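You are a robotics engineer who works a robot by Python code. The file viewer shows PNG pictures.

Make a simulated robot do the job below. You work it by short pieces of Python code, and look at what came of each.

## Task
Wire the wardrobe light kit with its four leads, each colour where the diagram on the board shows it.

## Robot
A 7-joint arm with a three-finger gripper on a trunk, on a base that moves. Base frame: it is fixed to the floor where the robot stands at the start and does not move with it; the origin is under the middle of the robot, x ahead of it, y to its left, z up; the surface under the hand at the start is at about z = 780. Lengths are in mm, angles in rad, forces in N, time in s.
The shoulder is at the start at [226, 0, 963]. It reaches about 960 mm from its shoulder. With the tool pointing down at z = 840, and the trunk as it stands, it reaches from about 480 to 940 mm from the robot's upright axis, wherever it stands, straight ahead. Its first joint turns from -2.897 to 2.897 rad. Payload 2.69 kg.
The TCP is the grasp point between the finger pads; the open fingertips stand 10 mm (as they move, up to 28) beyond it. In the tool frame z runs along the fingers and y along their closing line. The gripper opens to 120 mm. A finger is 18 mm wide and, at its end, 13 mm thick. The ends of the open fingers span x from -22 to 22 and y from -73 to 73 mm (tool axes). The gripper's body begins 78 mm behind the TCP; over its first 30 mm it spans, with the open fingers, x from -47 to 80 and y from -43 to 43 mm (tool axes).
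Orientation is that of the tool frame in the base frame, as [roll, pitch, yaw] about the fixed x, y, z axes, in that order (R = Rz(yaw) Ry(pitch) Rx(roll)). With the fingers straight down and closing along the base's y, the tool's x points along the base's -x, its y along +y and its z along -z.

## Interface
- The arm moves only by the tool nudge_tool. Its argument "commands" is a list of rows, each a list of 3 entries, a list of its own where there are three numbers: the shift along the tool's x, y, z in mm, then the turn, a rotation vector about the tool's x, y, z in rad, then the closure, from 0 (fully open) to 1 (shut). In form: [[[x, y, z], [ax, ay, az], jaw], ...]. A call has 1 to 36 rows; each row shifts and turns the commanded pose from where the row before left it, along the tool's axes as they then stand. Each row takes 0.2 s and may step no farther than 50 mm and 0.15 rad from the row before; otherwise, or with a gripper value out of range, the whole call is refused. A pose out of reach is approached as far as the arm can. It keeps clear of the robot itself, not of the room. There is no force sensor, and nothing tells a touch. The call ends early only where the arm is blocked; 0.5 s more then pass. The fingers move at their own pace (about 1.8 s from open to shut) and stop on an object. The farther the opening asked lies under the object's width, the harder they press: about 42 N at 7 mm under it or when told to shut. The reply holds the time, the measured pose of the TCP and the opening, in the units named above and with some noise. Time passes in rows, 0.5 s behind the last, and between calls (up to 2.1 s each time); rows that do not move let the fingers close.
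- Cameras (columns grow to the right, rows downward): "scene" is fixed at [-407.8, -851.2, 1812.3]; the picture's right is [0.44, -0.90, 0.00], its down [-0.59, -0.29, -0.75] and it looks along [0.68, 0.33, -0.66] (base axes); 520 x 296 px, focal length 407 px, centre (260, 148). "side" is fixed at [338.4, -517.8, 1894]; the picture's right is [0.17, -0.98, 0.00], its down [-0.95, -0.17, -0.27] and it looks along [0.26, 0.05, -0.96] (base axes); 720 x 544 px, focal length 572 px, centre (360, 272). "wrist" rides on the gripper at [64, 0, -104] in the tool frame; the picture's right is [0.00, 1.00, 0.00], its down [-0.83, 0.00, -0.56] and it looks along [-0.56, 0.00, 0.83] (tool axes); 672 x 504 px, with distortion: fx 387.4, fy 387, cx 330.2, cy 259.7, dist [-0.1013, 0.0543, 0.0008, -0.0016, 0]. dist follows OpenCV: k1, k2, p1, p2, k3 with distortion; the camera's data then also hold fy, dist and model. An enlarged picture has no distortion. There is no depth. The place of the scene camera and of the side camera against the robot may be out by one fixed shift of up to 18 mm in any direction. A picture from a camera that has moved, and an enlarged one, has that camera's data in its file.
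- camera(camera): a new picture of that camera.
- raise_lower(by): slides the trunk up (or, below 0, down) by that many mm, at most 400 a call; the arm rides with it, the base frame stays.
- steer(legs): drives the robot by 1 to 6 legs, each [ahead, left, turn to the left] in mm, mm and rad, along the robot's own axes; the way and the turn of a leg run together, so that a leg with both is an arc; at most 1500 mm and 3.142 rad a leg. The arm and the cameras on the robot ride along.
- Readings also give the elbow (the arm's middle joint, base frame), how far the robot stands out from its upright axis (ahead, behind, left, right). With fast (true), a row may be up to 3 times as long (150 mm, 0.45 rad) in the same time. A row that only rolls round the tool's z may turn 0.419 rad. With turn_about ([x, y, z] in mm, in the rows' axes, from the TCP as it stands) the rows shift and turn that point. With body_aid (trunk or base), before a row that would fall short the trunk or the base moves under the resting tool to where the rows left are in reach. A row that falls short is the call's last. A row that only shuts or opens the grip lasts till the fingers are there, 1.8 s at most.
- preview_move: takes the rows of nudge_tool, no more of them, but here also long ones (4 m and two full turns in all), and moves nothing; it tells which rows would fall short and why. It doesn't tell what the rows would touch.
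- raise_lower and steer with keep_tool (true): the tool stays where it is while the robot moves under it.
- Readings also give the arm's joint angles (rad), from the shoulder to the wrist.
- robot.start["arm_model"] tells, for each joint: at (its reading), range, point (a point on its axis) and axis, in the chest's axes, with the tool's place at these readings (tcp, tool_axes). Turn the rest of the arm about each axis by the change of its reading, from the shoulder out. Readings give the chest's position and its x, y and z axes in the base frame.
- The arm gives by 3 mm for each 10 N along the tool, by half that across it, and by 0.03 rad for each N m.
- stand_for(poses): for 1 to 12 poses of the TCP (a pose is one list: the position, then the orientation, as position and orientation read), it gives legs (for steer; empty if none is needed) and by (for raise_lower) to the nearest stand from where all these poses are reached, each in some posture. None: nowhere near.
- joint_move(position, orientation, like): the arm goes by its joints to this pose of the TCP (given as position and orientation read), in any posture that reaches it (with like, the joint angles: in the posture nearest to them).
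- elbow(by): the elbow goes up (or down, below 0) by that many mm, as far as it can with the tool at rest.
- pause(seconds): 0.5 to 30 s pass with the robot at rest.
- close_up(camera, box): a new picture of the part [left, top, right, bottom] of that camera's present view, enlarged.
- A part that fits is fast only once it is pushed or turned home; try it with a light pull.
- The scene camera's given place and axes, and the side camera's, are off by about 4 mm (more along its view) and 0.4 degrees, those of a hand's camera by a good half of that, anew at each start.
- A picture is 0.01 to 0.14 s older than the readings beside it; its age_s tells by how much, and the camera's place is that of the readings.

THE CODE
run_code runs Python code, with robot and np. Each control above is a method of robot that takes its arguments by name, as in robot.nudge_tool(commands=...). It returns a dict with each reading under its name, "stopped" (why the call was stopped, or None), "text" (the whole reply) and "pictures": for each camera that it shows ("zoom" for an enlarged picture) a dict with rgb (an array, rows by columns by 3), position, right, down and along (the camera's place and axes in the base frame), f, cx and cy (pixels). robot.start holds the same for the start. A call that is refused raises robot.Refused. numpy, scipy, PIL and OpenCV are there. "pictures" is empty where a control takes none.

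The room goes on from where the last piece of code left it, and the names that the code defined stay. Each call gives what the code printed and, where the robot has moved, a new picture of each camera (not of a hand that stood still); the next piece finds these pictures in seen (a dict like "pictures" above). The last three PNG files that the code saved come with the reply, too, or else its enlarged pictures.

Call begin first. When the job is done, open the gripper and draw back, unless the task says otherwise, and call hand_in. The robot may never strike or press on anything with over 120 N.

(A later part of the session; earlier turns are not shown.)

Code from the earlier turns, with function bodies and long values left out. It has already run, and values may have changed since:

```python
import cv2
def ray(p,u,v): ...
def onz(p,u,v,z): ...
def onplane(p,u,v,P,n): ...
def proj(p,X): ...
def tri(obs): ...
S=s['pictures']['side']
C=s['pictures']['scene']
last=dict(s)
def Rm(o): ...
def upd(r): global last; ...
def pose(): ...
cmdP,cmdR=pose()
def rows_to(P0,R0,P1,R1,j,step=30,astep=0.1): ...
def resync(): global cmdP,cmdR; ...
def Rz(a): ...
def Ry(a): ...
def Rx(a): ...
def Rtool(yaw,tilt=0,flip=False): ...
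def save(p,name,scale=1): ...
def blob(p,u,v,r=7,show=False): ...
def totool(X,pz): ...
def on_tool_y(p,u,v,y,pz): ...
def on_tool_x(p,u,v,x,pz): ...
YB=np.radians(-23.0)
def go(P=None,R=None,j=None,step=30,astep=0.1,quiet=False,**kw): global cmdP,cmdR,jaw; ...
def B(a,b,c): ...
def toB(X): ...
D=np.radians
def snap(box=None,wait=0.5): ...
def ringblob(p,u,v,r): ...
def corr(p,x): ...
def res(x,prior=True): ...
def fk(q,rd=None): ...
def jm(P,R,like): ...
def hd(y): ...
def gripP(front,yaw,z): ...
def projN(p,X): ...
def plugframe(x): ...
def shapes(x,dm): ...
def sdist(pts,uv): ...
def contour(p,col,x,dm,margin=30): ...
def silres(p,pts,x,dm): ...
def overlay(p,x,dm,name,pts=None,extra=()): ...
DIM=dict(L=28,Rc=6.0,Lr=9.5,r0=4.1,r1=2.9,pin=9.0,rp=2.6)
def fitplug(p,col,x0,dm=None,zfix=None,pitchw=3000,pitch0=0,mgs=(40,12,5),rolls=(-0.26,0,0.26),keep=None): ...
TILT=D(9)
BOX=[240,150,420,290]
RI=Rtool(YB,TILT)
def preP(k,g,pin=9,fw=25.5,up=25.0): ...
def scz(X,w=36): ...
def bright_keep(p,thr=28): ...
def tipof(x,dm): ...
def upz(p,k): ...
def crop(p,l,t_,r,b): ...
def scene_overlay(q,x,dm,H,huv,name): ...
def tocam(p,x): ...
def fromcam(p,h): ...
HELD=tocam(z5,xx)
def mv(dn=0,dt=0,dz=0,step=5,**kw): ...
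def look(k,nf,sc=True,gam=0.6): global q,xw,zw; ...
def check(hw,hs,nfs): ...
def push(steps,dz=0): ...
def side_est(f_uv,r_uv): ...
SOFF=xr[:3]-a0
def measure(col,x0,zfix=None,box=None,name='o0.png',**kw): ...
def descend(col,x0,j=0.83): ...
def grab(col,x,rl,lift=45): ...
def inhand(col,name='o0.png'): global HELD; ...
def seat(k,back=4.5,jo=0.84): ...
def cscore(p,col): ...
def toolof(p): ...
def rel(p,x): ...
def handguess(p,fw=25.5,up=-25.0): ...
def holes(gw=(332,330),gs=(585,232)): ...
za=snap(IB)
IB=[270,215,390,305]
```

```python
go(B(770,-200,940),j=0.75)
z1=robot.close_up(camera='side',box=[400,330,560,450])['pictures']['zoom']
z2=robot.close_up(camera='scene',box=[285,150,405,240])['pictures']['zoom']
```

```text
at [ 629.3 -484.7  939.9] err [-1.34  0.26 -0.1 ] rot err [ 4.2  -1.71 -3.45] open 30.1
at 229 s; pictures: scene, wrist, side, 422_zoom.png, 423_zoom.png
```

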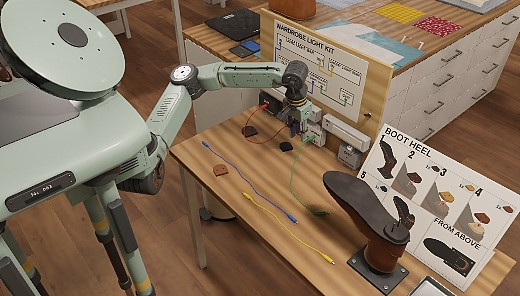

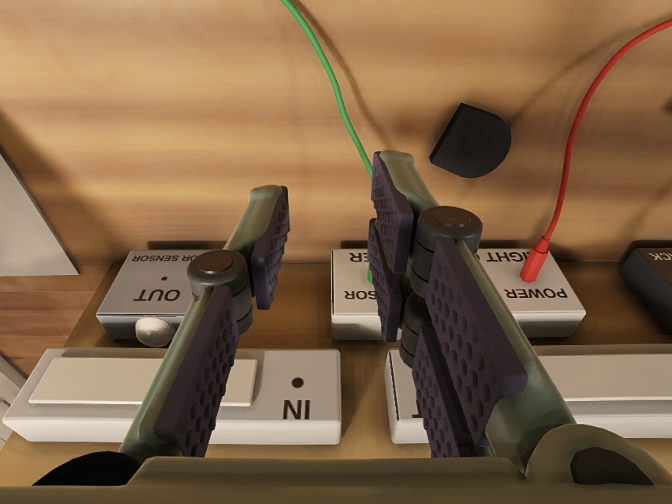

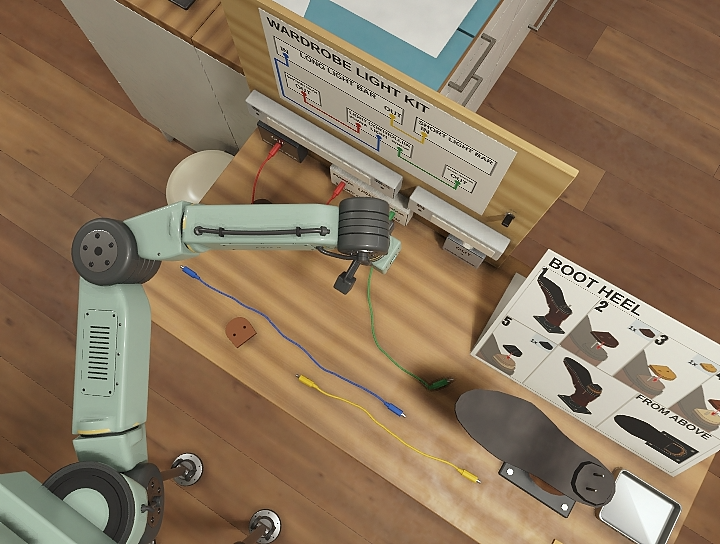

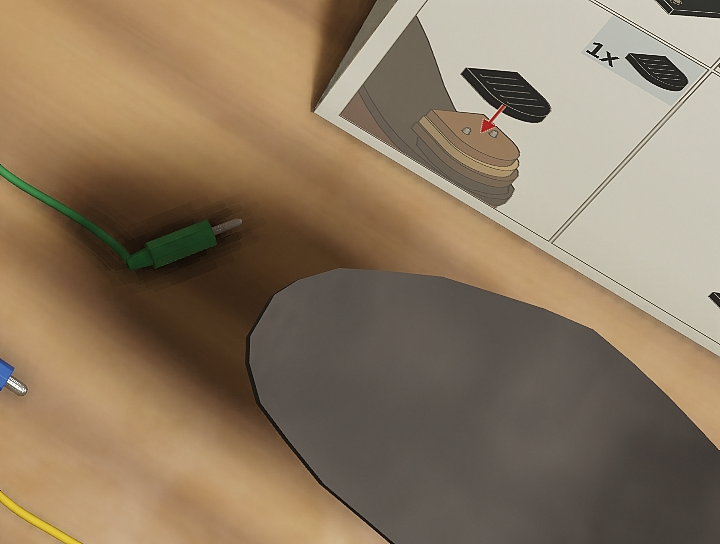

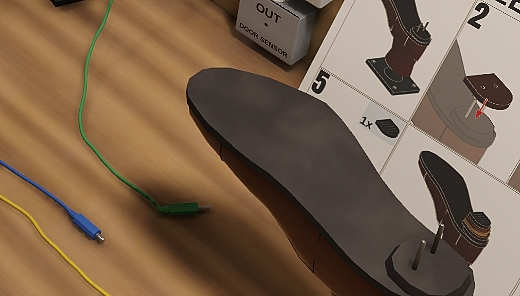

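```python
for nm,a_,b_ in [('toe1',(274,296),(190,78)),('toe2',(248,335),(187,92)),('toe3',(297,280),(202,68)),('toe4',(340,268),(225,66)),('plug front',(213,233),(197,209)),('plug rear',(150,254),(167,210))]:
    X,e=tri([(z1,*a_),(z2,*b_)]);print(nm,toB(X),e)
X,e=tri([(S,549,249),(C,386,124)]);print('card top',toB(X),e)
print('card corner',toB(onz(z1,316,110,780)+SOFF))
a=onz(z1,213,233,786)+SOFF;b=onz(z1,150,254,786)+SOFF;yaw=np.arctan2(*(a-b)[1::-1]);print(toB(a),np.degrees(yaw-YB))
for uv in [(274,296),(248,335),(297,280),(340,268),(260,403),(440,276)]: print(toB(onz(z1,*uv,960)+SOFF))
```

```text
toe1 [ 638.76 -441.6   995.77] [5.61 5.61]
toe2 [ 626.79 -444.48  988.08] [1.45 1.45]
toe3 [ 647.09 -445.16 1005.05] [4.51 4.51]
toe4 [ 659.82 -456.67 1007.5 ] [2.17 2.17]
plug front [ 682.29 -434.39  778.86] [0.54 0.54]
plug rear [ 659.66 -415.98  778.44] [1.19 1.19]
card top [ 906.39 -443.1  1039.16] [0.26 0.26]
card corner [ 745.68 -444.33  780.  ]
[ 675.48 -433.28  786.  ] -39.019848728641264
[ 641.96 -448.61  960.  ]
[ 625.27 -447.73  960.  ]
[ 651.23 -452.66  960.  ]
[ 663.21 -463.39  960.  ]
[ 607.46 -463.09  960.  ]
[ 680.17 -494.63  960.  ]
at 229 s; pictures: none, as the robot has not moved
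```

```python
c1=onz(S,386,355,782)+SOFF;c2=onz(S,400,368,782)+SOFF;cm=(c1+c2)/2;yawc=np.arctan2(*(c2-c1)[1::-1]);print(toB(cm),np.degrees(yawc-YB))
go([cm[0],cm[1],930],Rtool(yawc,D(3)),j=0.75)
go([cm[0],cm[1],850])
p1=snap();print(proj(p1,cm))
```

```text
[ 651.39 -326.2   782.  ] -100.1171048299074
at [ 470.8 -554.3  927.9] err [-1.35  0.49 -2.1 ] rot err [ 1.93 -3.18 -9.71] open 30.1
at [ 469.5 -554.7  847. ] err [-2.65  0.09 -3.  ] rot err [ 0.81 -1.24 -5.76] open 30.1
[336.04 162.52]
at 234 s; pictures: scene, wrist, side
```

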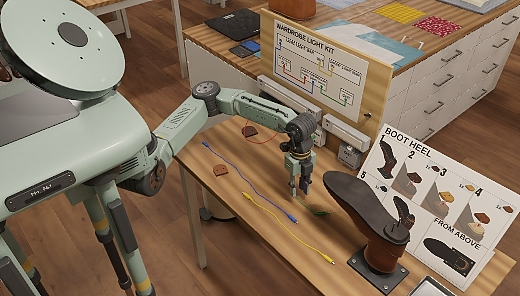

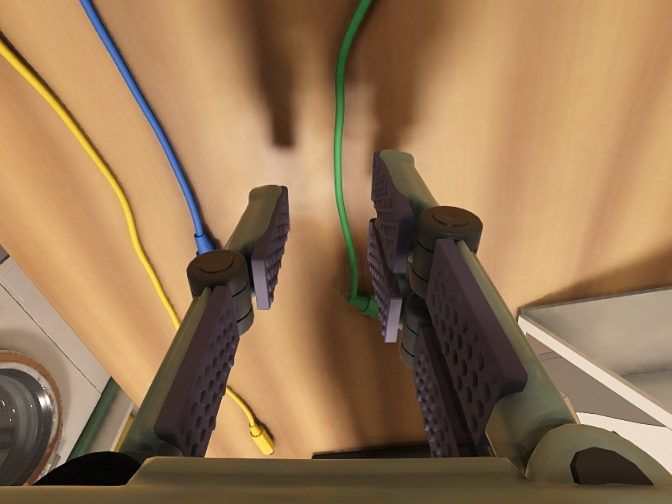

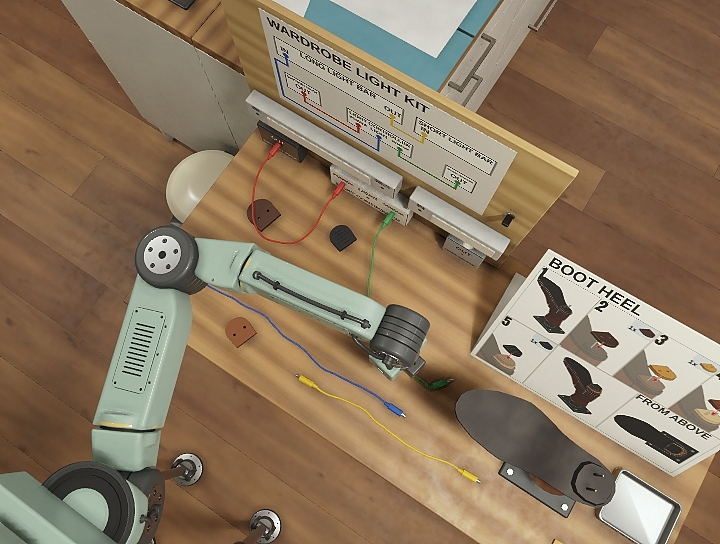

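```python
g=onz(p1,338.5,162,782);print(toB(g))
go([g[0],g[1],822],Rtool(yawc,0),j=0.86,step=12)
go([g[0],g[1],809],step=5);print(upd(robot.pause(seconds=0.5))['position'])
go(j=0.985);pq=snap(BOX);save(pq,'a.png')
go(cmdP+[0,0,6],step=5)
go(B(640,-245,815),Rtool(YB-D(115),0),step=8)
```

```text
[ 652.52 -326.15  782.  ]
at [ 472.4 -554.5  818.8] err [-0.81  0.68 -3.2 ] rot err [ 2.83 -1.15 -6.79] open 16.8
at [ 470.9 -554.3  807.4] err [-2.31  0.88 -1.6 ] rot err [ 1.63 -2.98 -6.8 ] open 16.8
[470.9, -554.2, 807.4]
at [ 470.7 -554.1  807.1] err [-2.51  1.08 -1.9 ] rot err [-0.04 -1.88 -6.79] open 2.3
at [ 471.1 -554.1  813.5] err [-2.11  1.08 -1.5 ] rot err [-0.04 -1.88 -6.79] open 2.6
at [ 492.4 -474.7  814.8] err [-0.99  0.89 -0.2 ] rot err [ 1.85  0.32 -2.04] open 2.6
at 242 s; pictures: scene, wrist, side, a.png
```

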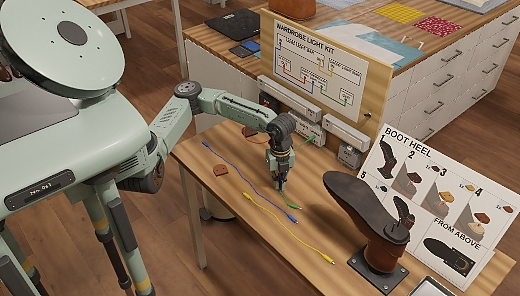

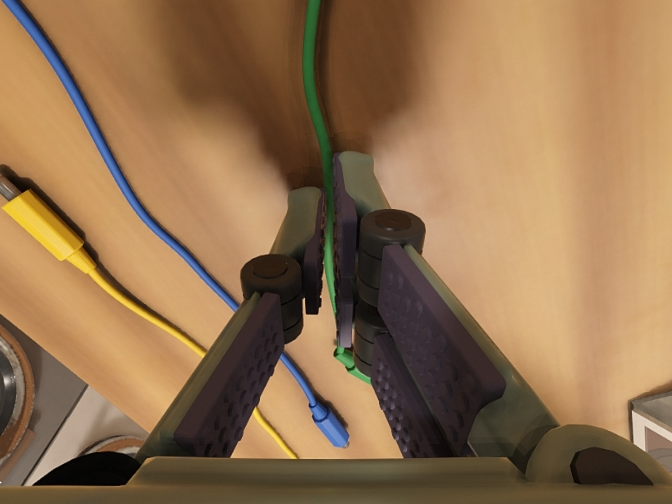

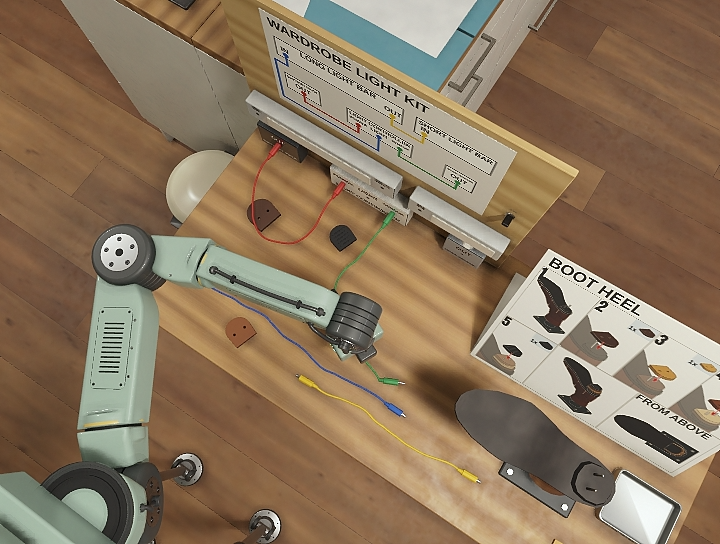

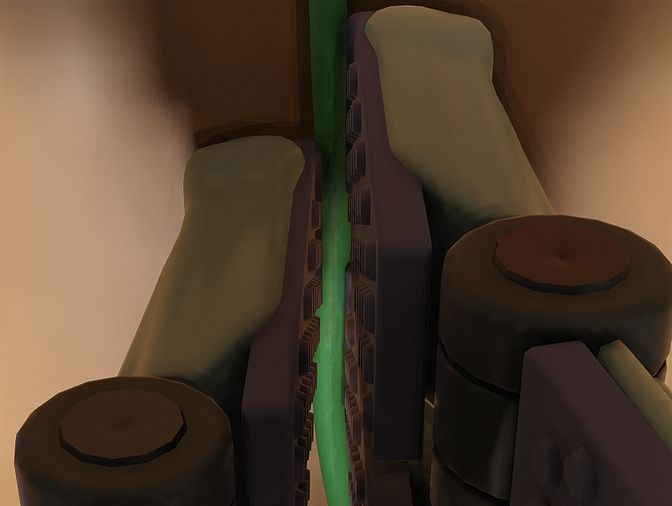

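```python
go(B(648,-245,811),step=5);go(j=0.82);go(cmdP+[0,0,70],j=0.72,step=15)
upd(robot.pause(seconds=1.5))
z1=robot.close_up(camera='side',box=[320,320,480,440])['pictures']['zoom']
```

```text
at [ 500.  -479.   810.1] err [-0.76 -0.28 -0.9 ] rot err [ 2.6   0.99 -2.04] open 2.6
at [ 499.9 -478.9  810.5] err [-0.86 -0.18 -0.5 ] rot err [ 1.85  0.32 -2.04] open 21.3
at [ 500.2 -477.4  879.3] err [-0.56  1.32 -1.7 ] rot err [ 0.52  1.81 -2.04] open 33.2
at 247 s; pictures: scene, wrist, side, 443_zoom.png
```

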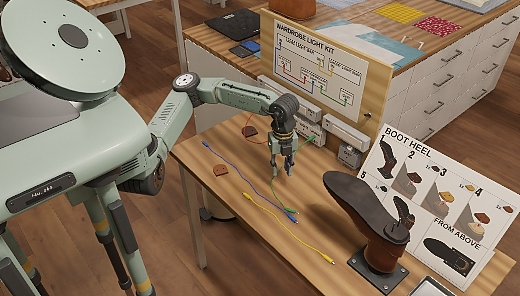

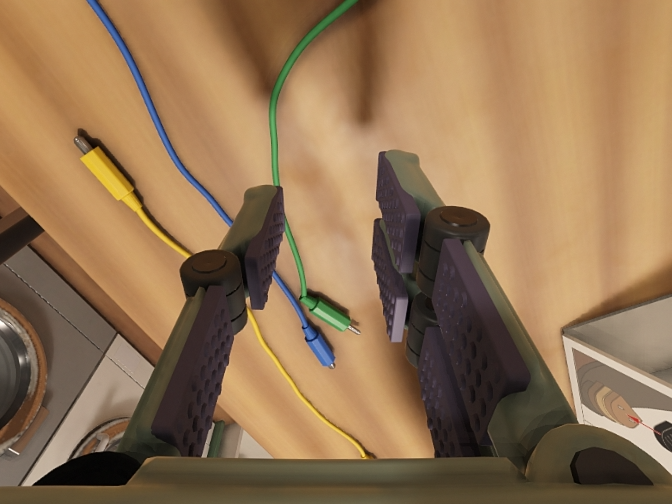

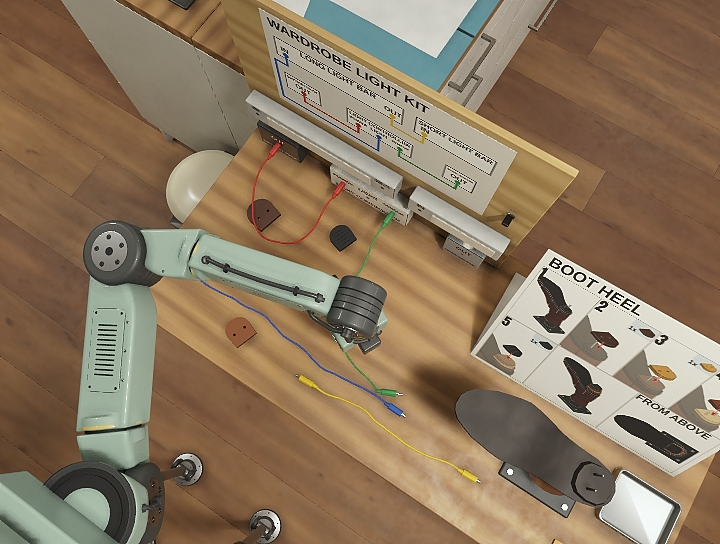

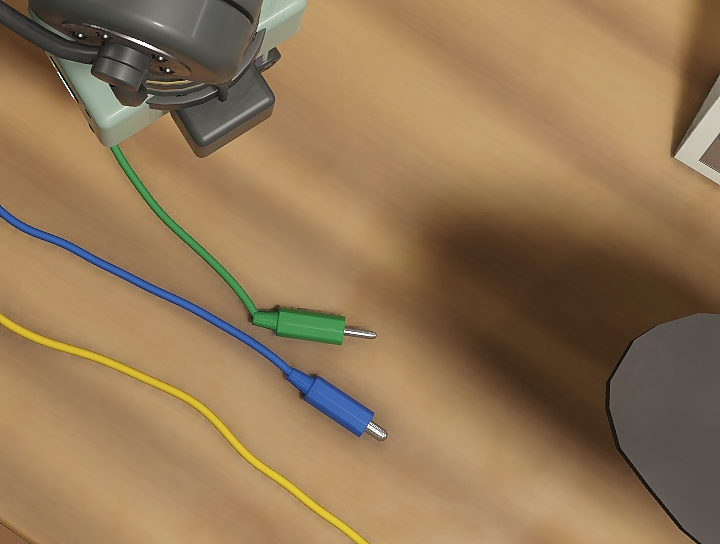

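```python
dm=DIM
a,yaw=side_est((184,269),(196,276));print(toB(a),np.degrees(yaw-YB))
go(B(640,-100,930),RI,j=0.72)
go(gripP(a.copy(),yaw,915),Rtool(yaw,TILT));print(last['joint angles'])
go(gripP(a.copy(),yaw,855));print(last['joint angles'])
z,x,rl=descend('blue',np.array([*a,yaw,0,0]))
```

```text
[578.47 124.89 786.  ] 93.01424537801493
at [ 550.  -342.5  927.7] err [-0.05 -0.38 -2.3 ] rot err [ 2.91 -2.23  2.4 ] open 33.2
at [ 574.1 -135.6  915.3] err [ 1.47 -0.76  0.3 ] rot err [-0.62 -1.45 -5.64] open 33.2
[-1.593, 1.916, 1.354, 2.142, -1.848, -1.649, -2.201]
at [ 574.1 -134.4  853.7] err [ 1.47  0.44 -1.3 ] rot err [ 4.22  0.12 -8.13] open 33.2
[-1.576, 1.857, 1.491, 2.192, -1.726, -1.571, -2.241]
plug [582.11 125.58 785.96] yaw 90.2 rel [ 24.84  -3.37 -66.89  -2.67] fit 0.79 334 TCPz 854.2
plug [581.11 127.04 785.62] yaw 90.1 rel [ 25.12  -0.18 -32.45  -0.19] fit 0.87 362 TCPz 818.8
plug [581.77 125.13 787.21] yaw 90.2 rel [ 23.74  -0.3  -23.25   0.04] fit 0.83 331 TCPz 810.8
cmd [582.37 100.1  810.55]
at 261 s; pictures: scene, wrist, side, o0.png, o1.png
```

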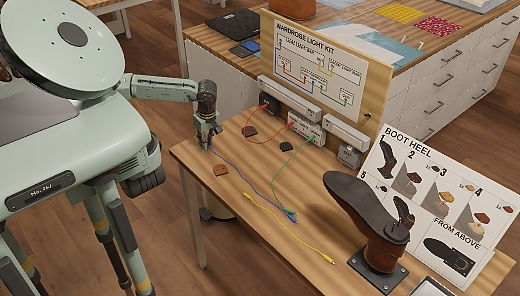

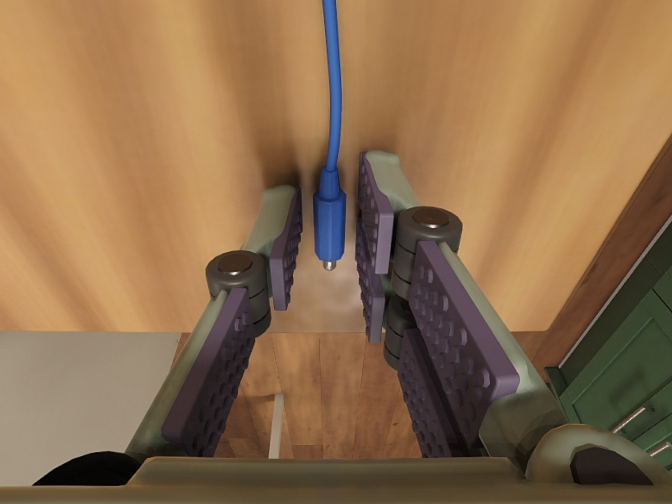

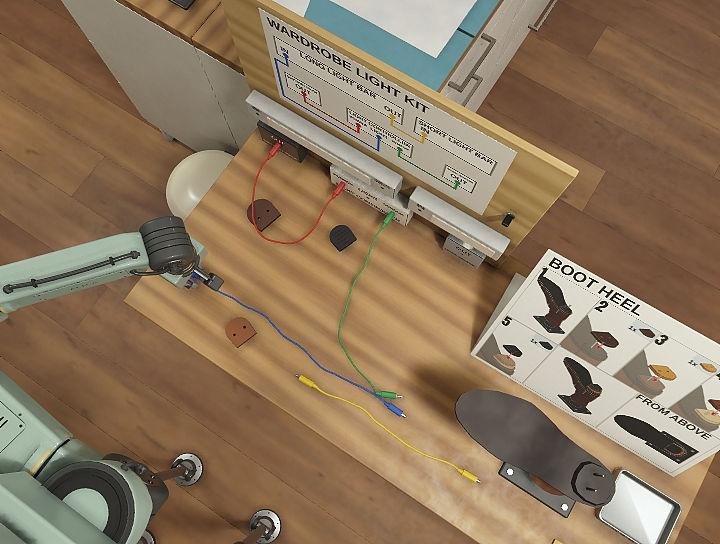

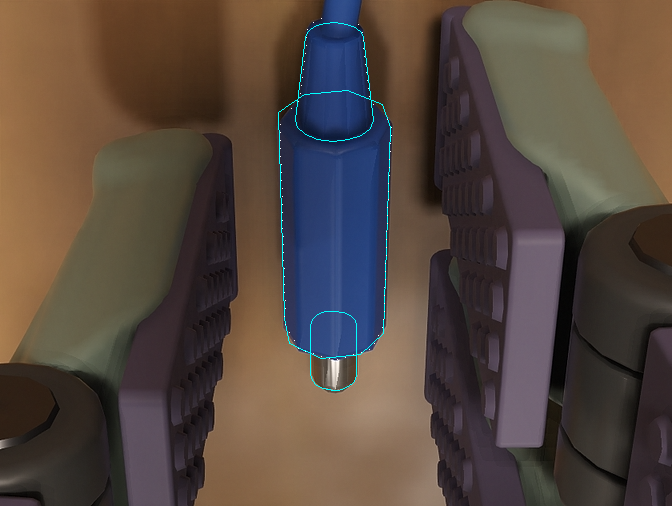

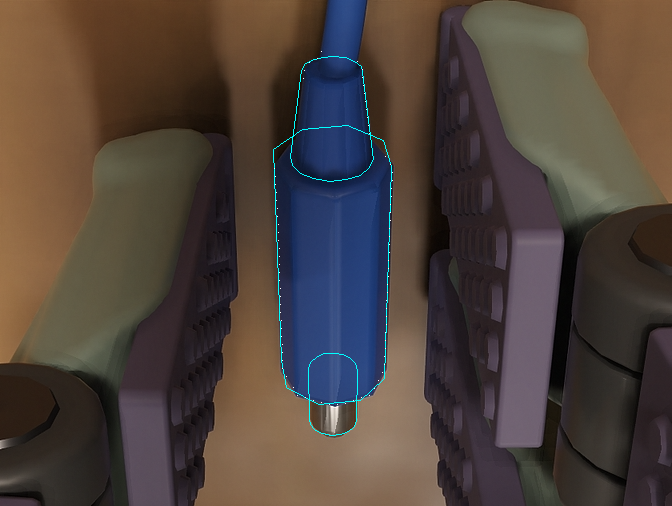

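```python
go(cmdP-hd(x[3])*1.5+[0,0,1.0],quiet=True)
z,x,rl=measure('blue',x,box=BOX)
z,x=grab('blue',x,rl,lift=35)
go(B(590,190,880),step=10)
go(B(660,170,1000),Rtool(YB+D(55),TILT),step=12)
go(B(790,142,985),RI,step=12)
go(preP('longin',16),RI,step=10)
z,x=inhand('blue','h.png')
look('longin',893)
```

```text
plug [581.34 124.78 787.15] yaw 90.2 rel [ 25.12  -0.26 -23.13   0.03] fit 0.85 326 TCPz 810.5
open 11.9
in hand [ 26.63  -0.42 -25.89  -0.15] 1.55 238 open 11.9
at [617.3 -55.6 879.6] err [-0.04  0.04 -0.4 ] rot err [ 1.47  1.08 -9.38] open 11.9
at [ 674.2 -103.6  999. ] err [ 0.24 -2.2  -1.  ] rot err [ 2.66  0.57 -3.51] open 11.9
at [ 780.  -179.8  985.1] err [-2.68 -1.83  0.1 ] rot err [ 7.71 -1.04 -5.99] open 11.9
at [ 831.5 -201.4  939.8] err [ 1.58 -3.21 -0.97] rot err [ 7.71 -1.04 -3.99] open 11.9
in hand [ 24.86  -0.88 -24.07  -1.02] 1.2 179 open 11.9
TCP [843.65 139.53 939.9 ] cmd [841.39 141.84 940.77] tip [875.63 138.04 914.81] yaw,pitch [-1.16 -0.01] open 11.9
axis meets face at px [317.6  459.08] gap 17.374897702136423
at 277 s; pictures: scene, wrist, side, h.png, o0.png, o1.png
```

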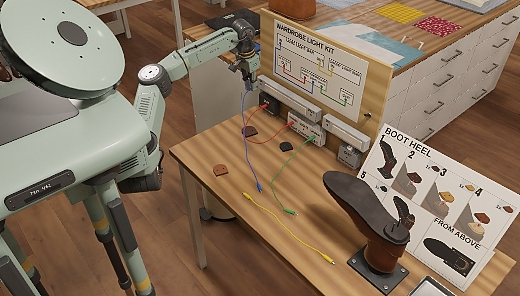

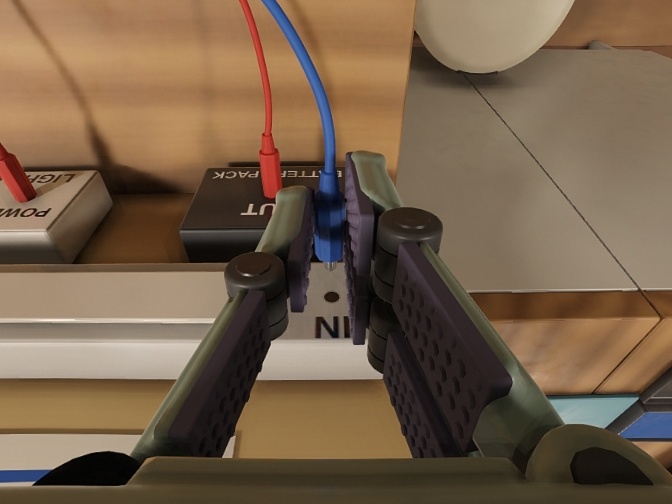

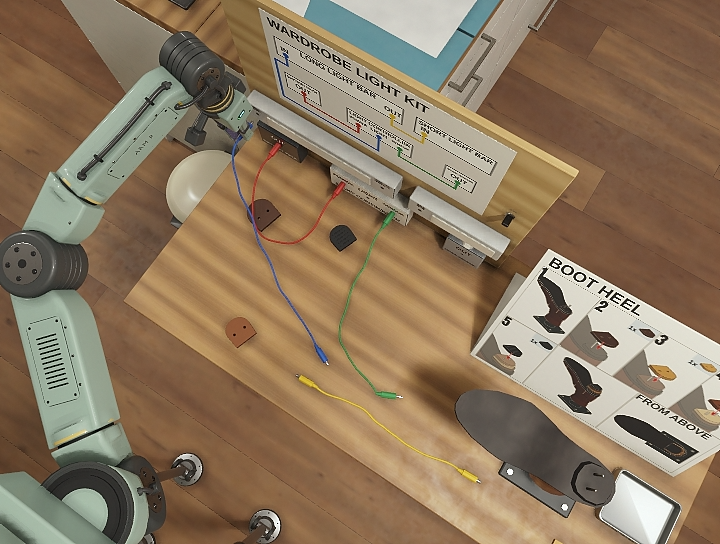

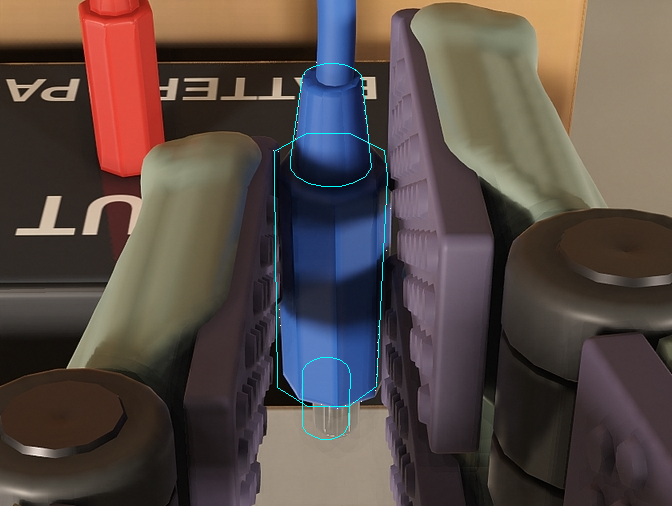

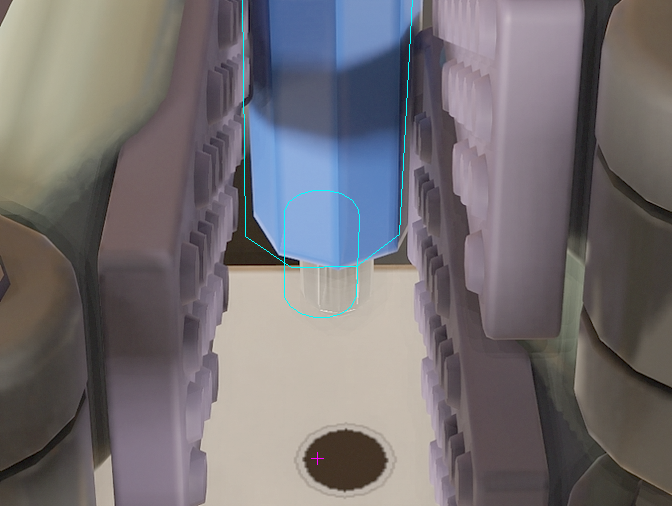

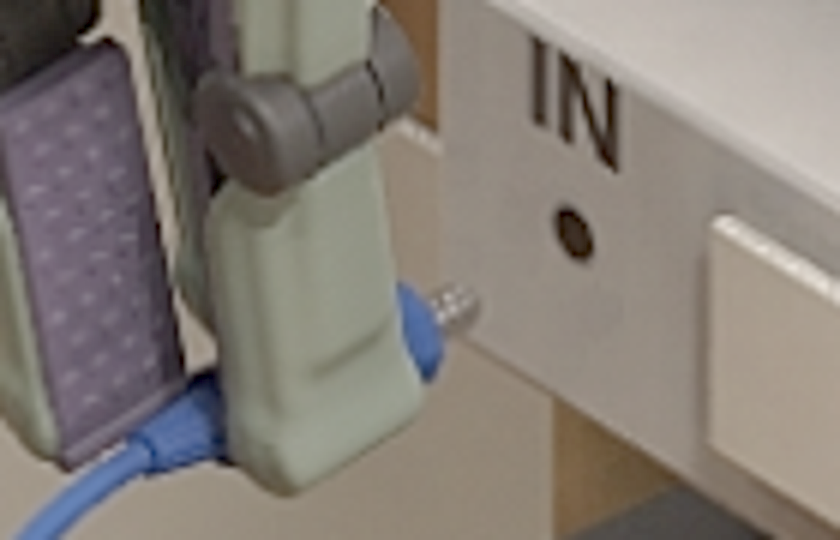

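```python
def cscore(p,col):
    a=cv2.GaussianBlur(np.array(p['rgb'],np.float32),(0,0),0.8);r,g,b=a[...,0],a[...,1],a[...,2];sm=r+g+b+15
    return {'red':(r-g)/sm-0.27,'green':np.minimum((g-r)/sm+0.0,(g-b)/sm-0.12),'blue':np.minimum((b-r)/sm-0.10,(g-r)/sm-0.01),'yellow':(g-b)/sm-0.26}[col]
z,x=inhand('blue','h.png')
def setpin(col_px):
    global HELD,xw
    xw=fromcam(zw,HELD);P,R=toolof(zw);xw[3]=np.arctan2(-R[1,0],-R[0,0])
    u=projN(zw,tipof(xw,dm))[0][0];d=(tipof(xw,dm)-zw['position'])@zw['along']
    xw[:3]+=zw['right']*(col_px-u)*d/zw['f'];HELD=tocam(zw,xw);print(rel(zw,xw))
setpin(337)
hw,hs=holes((345,458),(575,234));check(hw,hs,(892,893.5))
```

```text
in hand [ 25.47  -0.92 -24.8   -1.  ] 1.33 166 open 11.9
[ 25.48   0.21 -24.82   0.  ]
[345.48 460.27] [   3   16   85   63 3946]
[574.16 234.28] [  18   12   38   53 1390]
892 hole [892.   139.92 915.84] hole-tip [15.75  0.64  1.76]
893.5 hole [893.5  139.93 914.49] hole-tip [17.25  0.65  0.41]
at 277 s; pictures: scene, wrist, side, h.png, s0.png, s1.png
```

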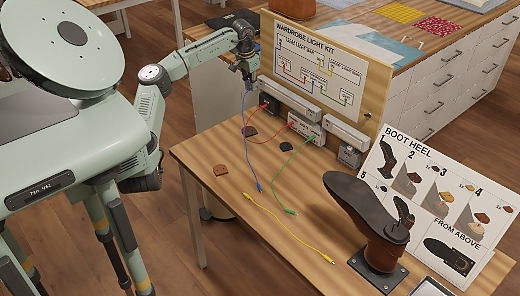

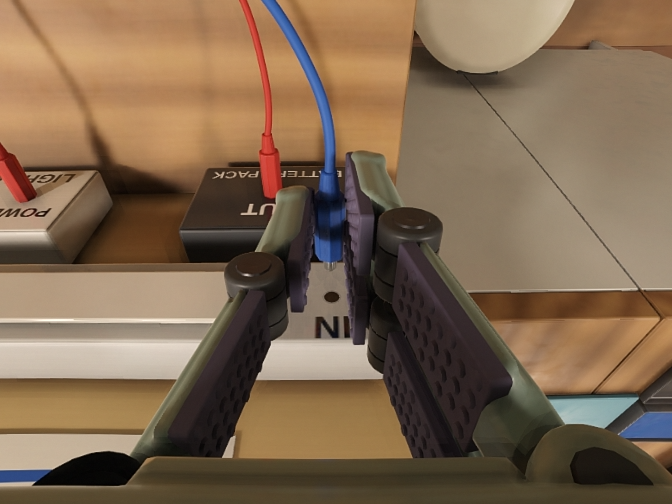

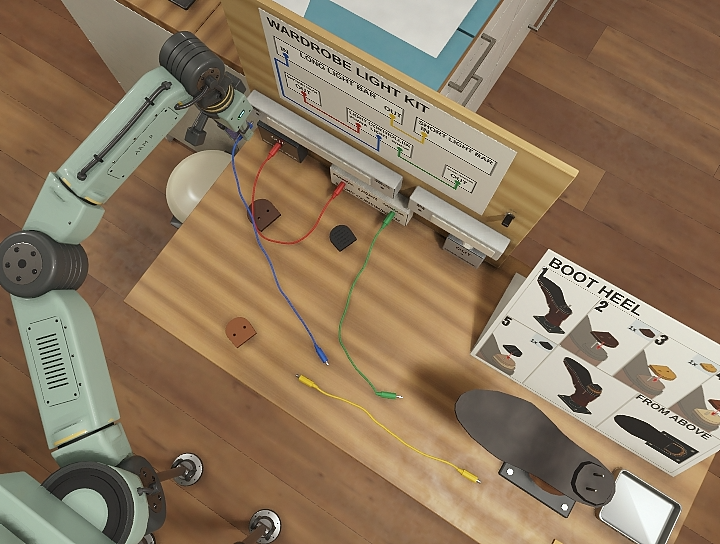

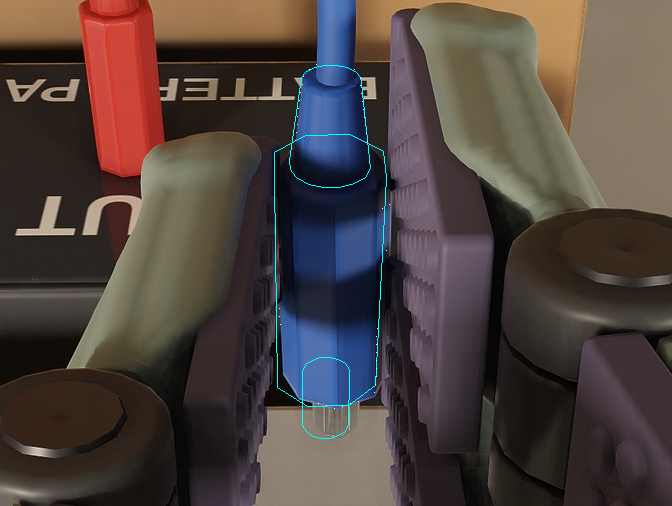

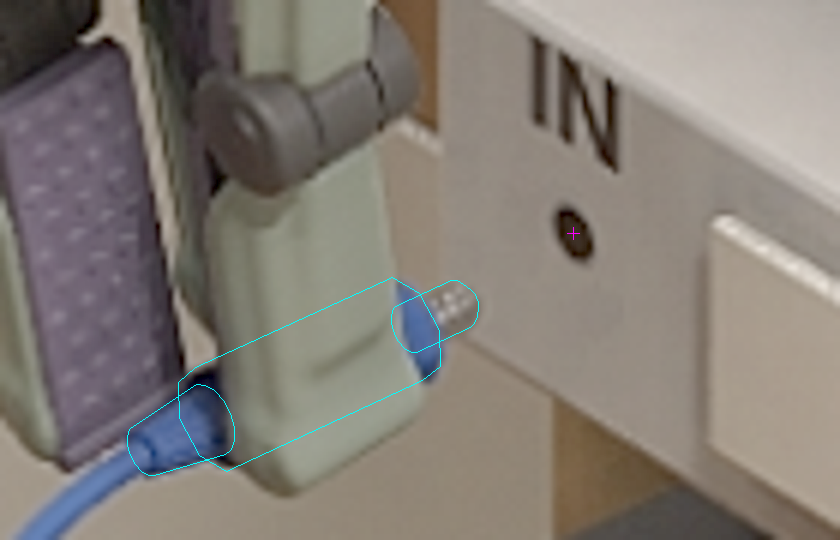

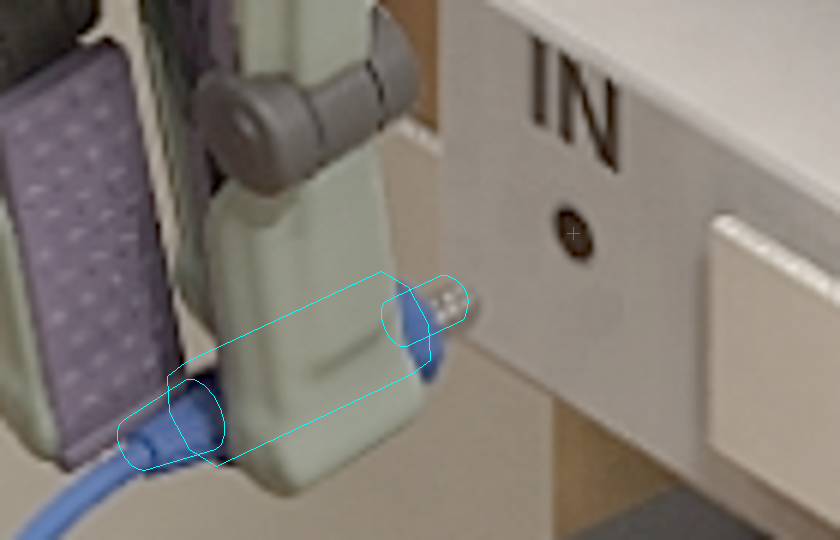

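```python
mv(11.5,0.65,2.0)
look('longin',892)
hw,hs=holes((335,350),(575,234));check(hw,hs,(892,))
```

```text
TCP [852.86 141.38 941.7 ] cmd [852.89 142.49 942.77] tip [887.3  140.69 917.37] yaw,pitch [-0.08  0.16] open 11.9
axis meets face at px [336.84 347.55] gap 4.701686426336892
[337.46 342.46] [   4    9   86   58 3800]
[574.21 234.69] [  18   12   38   53 1390]
892 hole [892.   140.72 916.86] hole-tip [ 4.7   0.04 -0.51]
at 279 s; pictures: scene, wrist, side, o0.png, o1.png, s0.png
```

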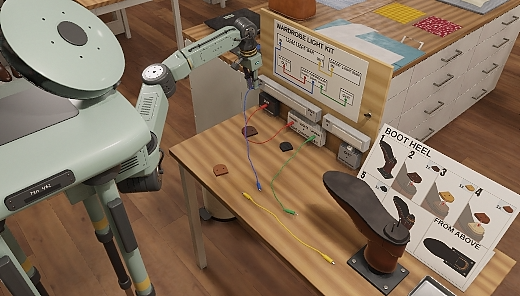

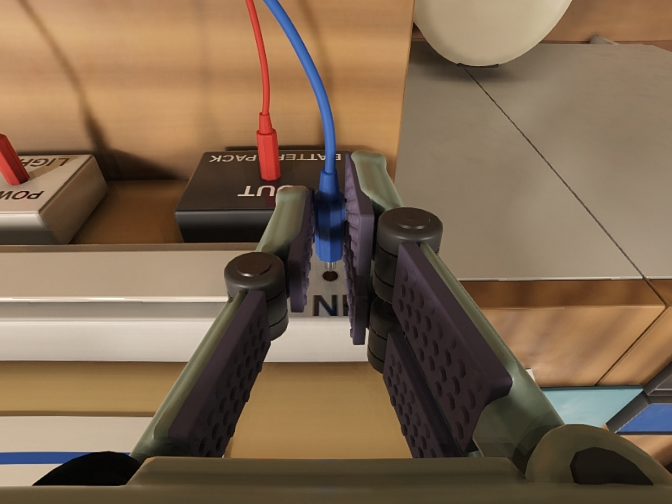

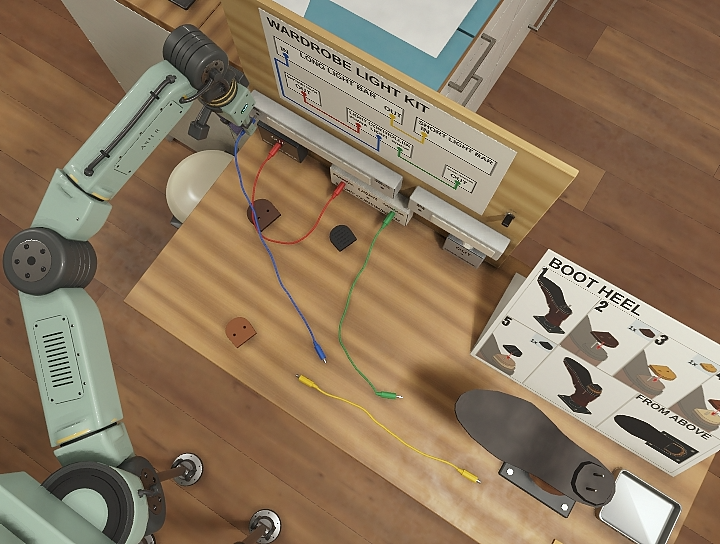

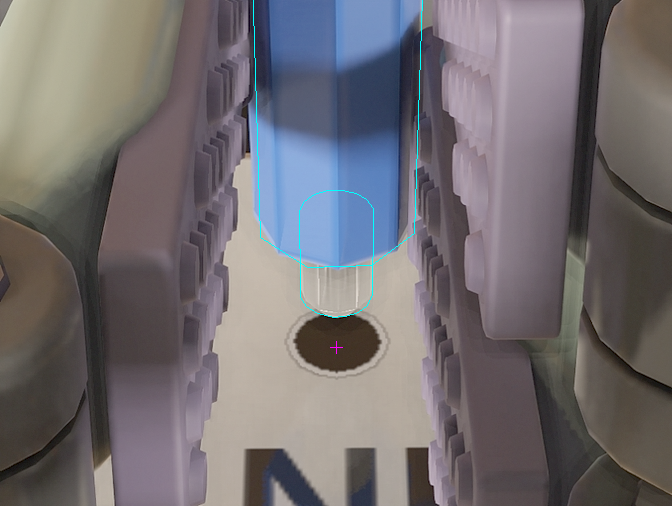

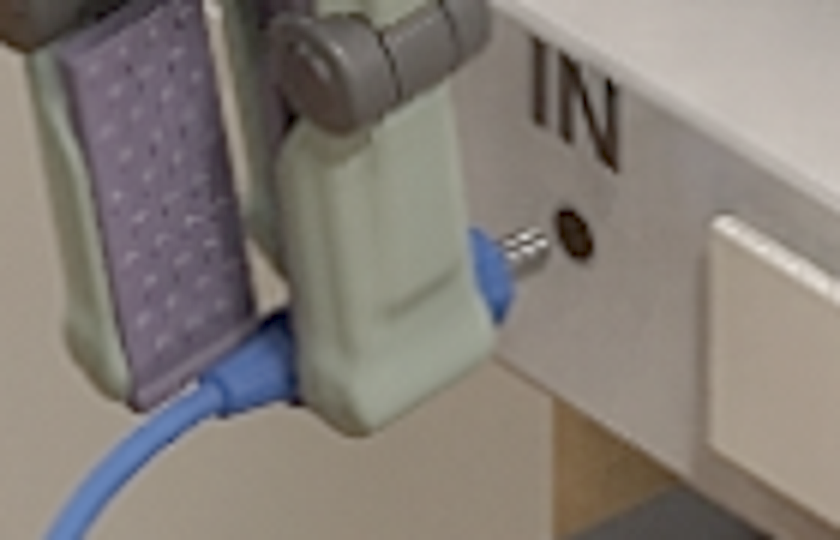

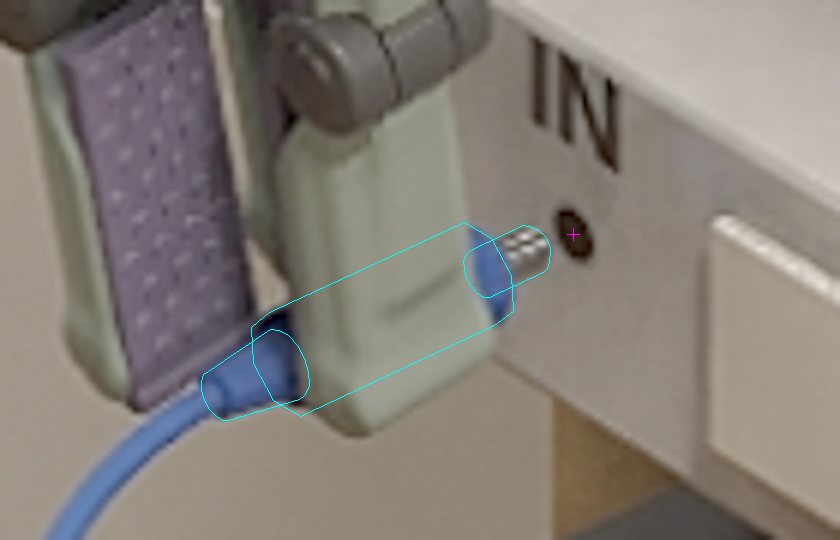

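```python
mv(3.5,0,-0.4);mv(3.5,0,0)
look('longin',892)
```

```text
TCP [859.5  140.07 942.6 ] cmd [859.89 142.49 942.37] tip [893.51 140.68 916.02] yaw,pitch [0.03 0.04] open 11.9
axis meets face at px [336.88 288.96] gap -1.5149496929730049
at 280 s; pictures: scene, wrist, side, o0.png, o1.png
```

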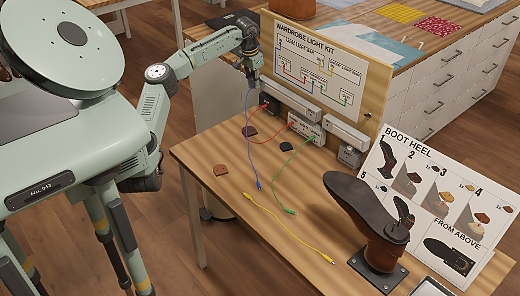

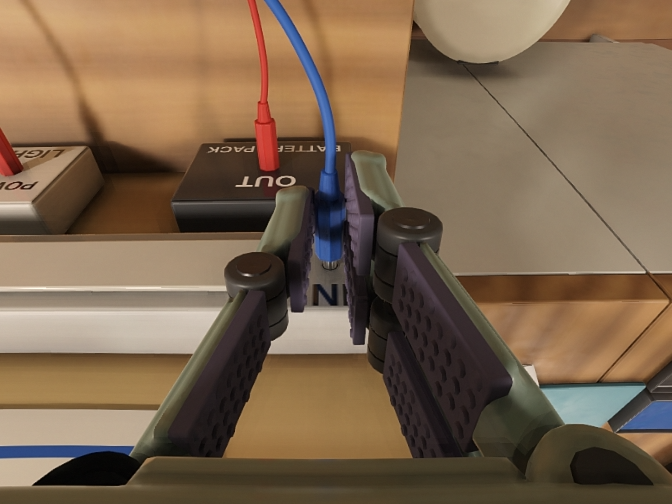

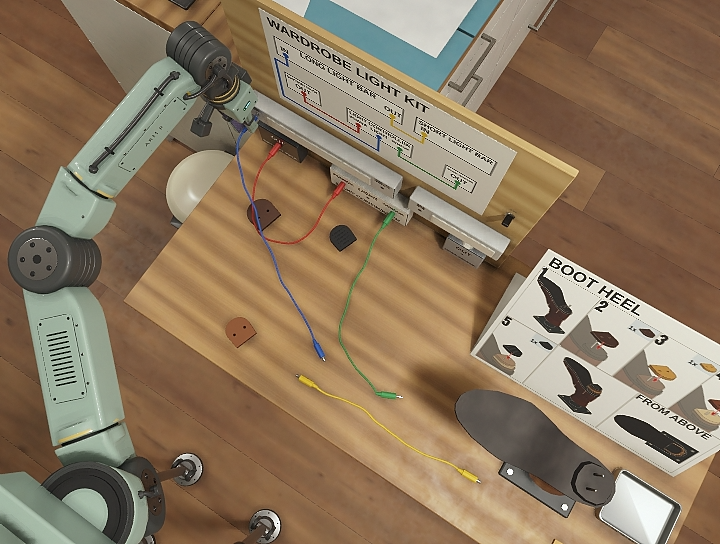

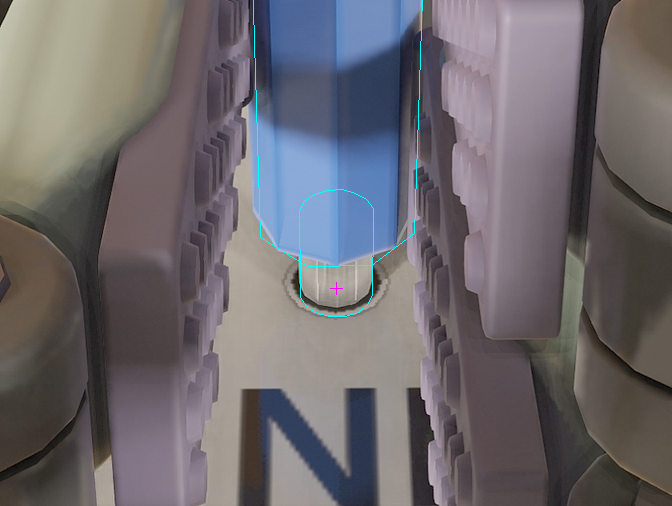

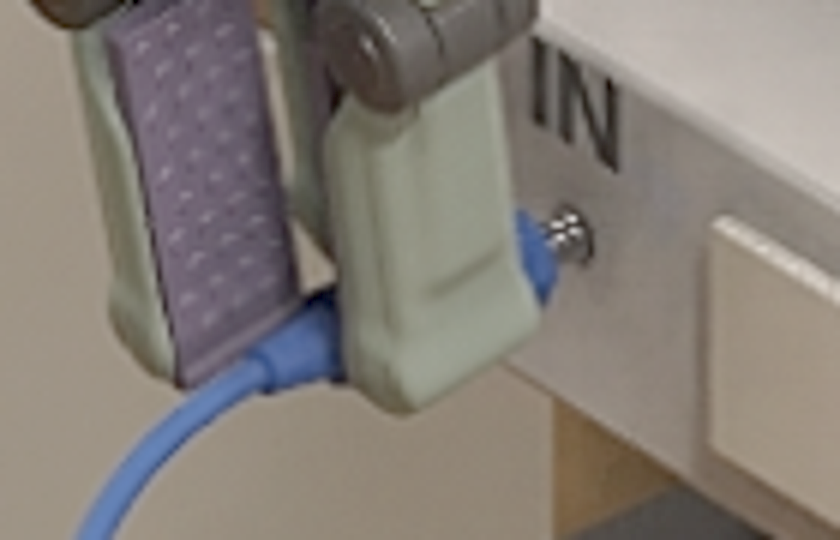

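```python
push([2,2,2,2,2],-0.05);za=snap(IB);save(za,'a.png')
assert toB(pose()[0])[0]>864.3
seat('longin')
```

```text
cmd [861.89 142.49 942.32] at [861.76 140.37 942.9 ] lag [ 0.13  2.12 -0.58] rot [ 7.52  6.06 -4.  ] 11.9
cmd [863.89 142.49 942.27] at [861.6  139.98 943.3 ] lag [ 2.29  2.51 -1.03] rot [ 7.52  8.06 -4.01] 11.9
cmd [865.89 142.49 942.22] at [862.23 141.55 941.7 ] lag [3.65 0.94 0.52] rot [ 7.54 14.06 -4.03] 11.9
cmd [867.89 142.49 942.17] at [866.32 140.9  942.7 ] lag [ 1.57  1.59 -0.53] rot [ 9.51 10.06 -3.71] 11.9
cmd [869.89 142.49 942.12] at [867.59 140.46 941.9 ] lag [2.3  2.03 0.22] rot [ 7.54 12.06 -4.02] 11.9
regripped 12.1
cmd [866.09 141.47 941.62] at [864.3  140.26 940.1 ] lag [1.78 1.21 1.52] rot [8.5  9.07 0.14] 12.1
cmd [868.59 141.47 941.62] at [864.52 140.78 941.4 ] lag [4.07 0.69 0.22] rot [ 7.51 16.08  0.96] 12.1
cmd [870.59 141.47 941.62] at [864.98 140.98 941.5 ] lag [5.61 0.49 0.12] rot [ 6.56 21.07 -2.2 ] 12.1
cmd [865.59 141.47 941.62] at [864.7  140.86 941.  ] lag [0.89 0.61 0.62] rot [8.5  7.07 0.15] 12.1
cmd [862.09 141.47 941.62] at [864.9  142.69 940.1 ] lag [-2.82 -1.21  1.52] rot [ 8.49 -1.92  1.19] 12.1
cmd [866.09 141.47 941.62] at [865.13 142.67 940.4 ] lag [ 0.96 -1.2   1.22] rot [ 8.5   8.07 -0.86] 12.1
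cmd [869.59 141.47 941.62] at [864.78 140.68 940.9 ] lag [4.81 0.8  0.72] rot [ 7.49 18.09  2.95] 12.1
at 299 s; pictures: scene, wrist, side, a.png, seat.png
```

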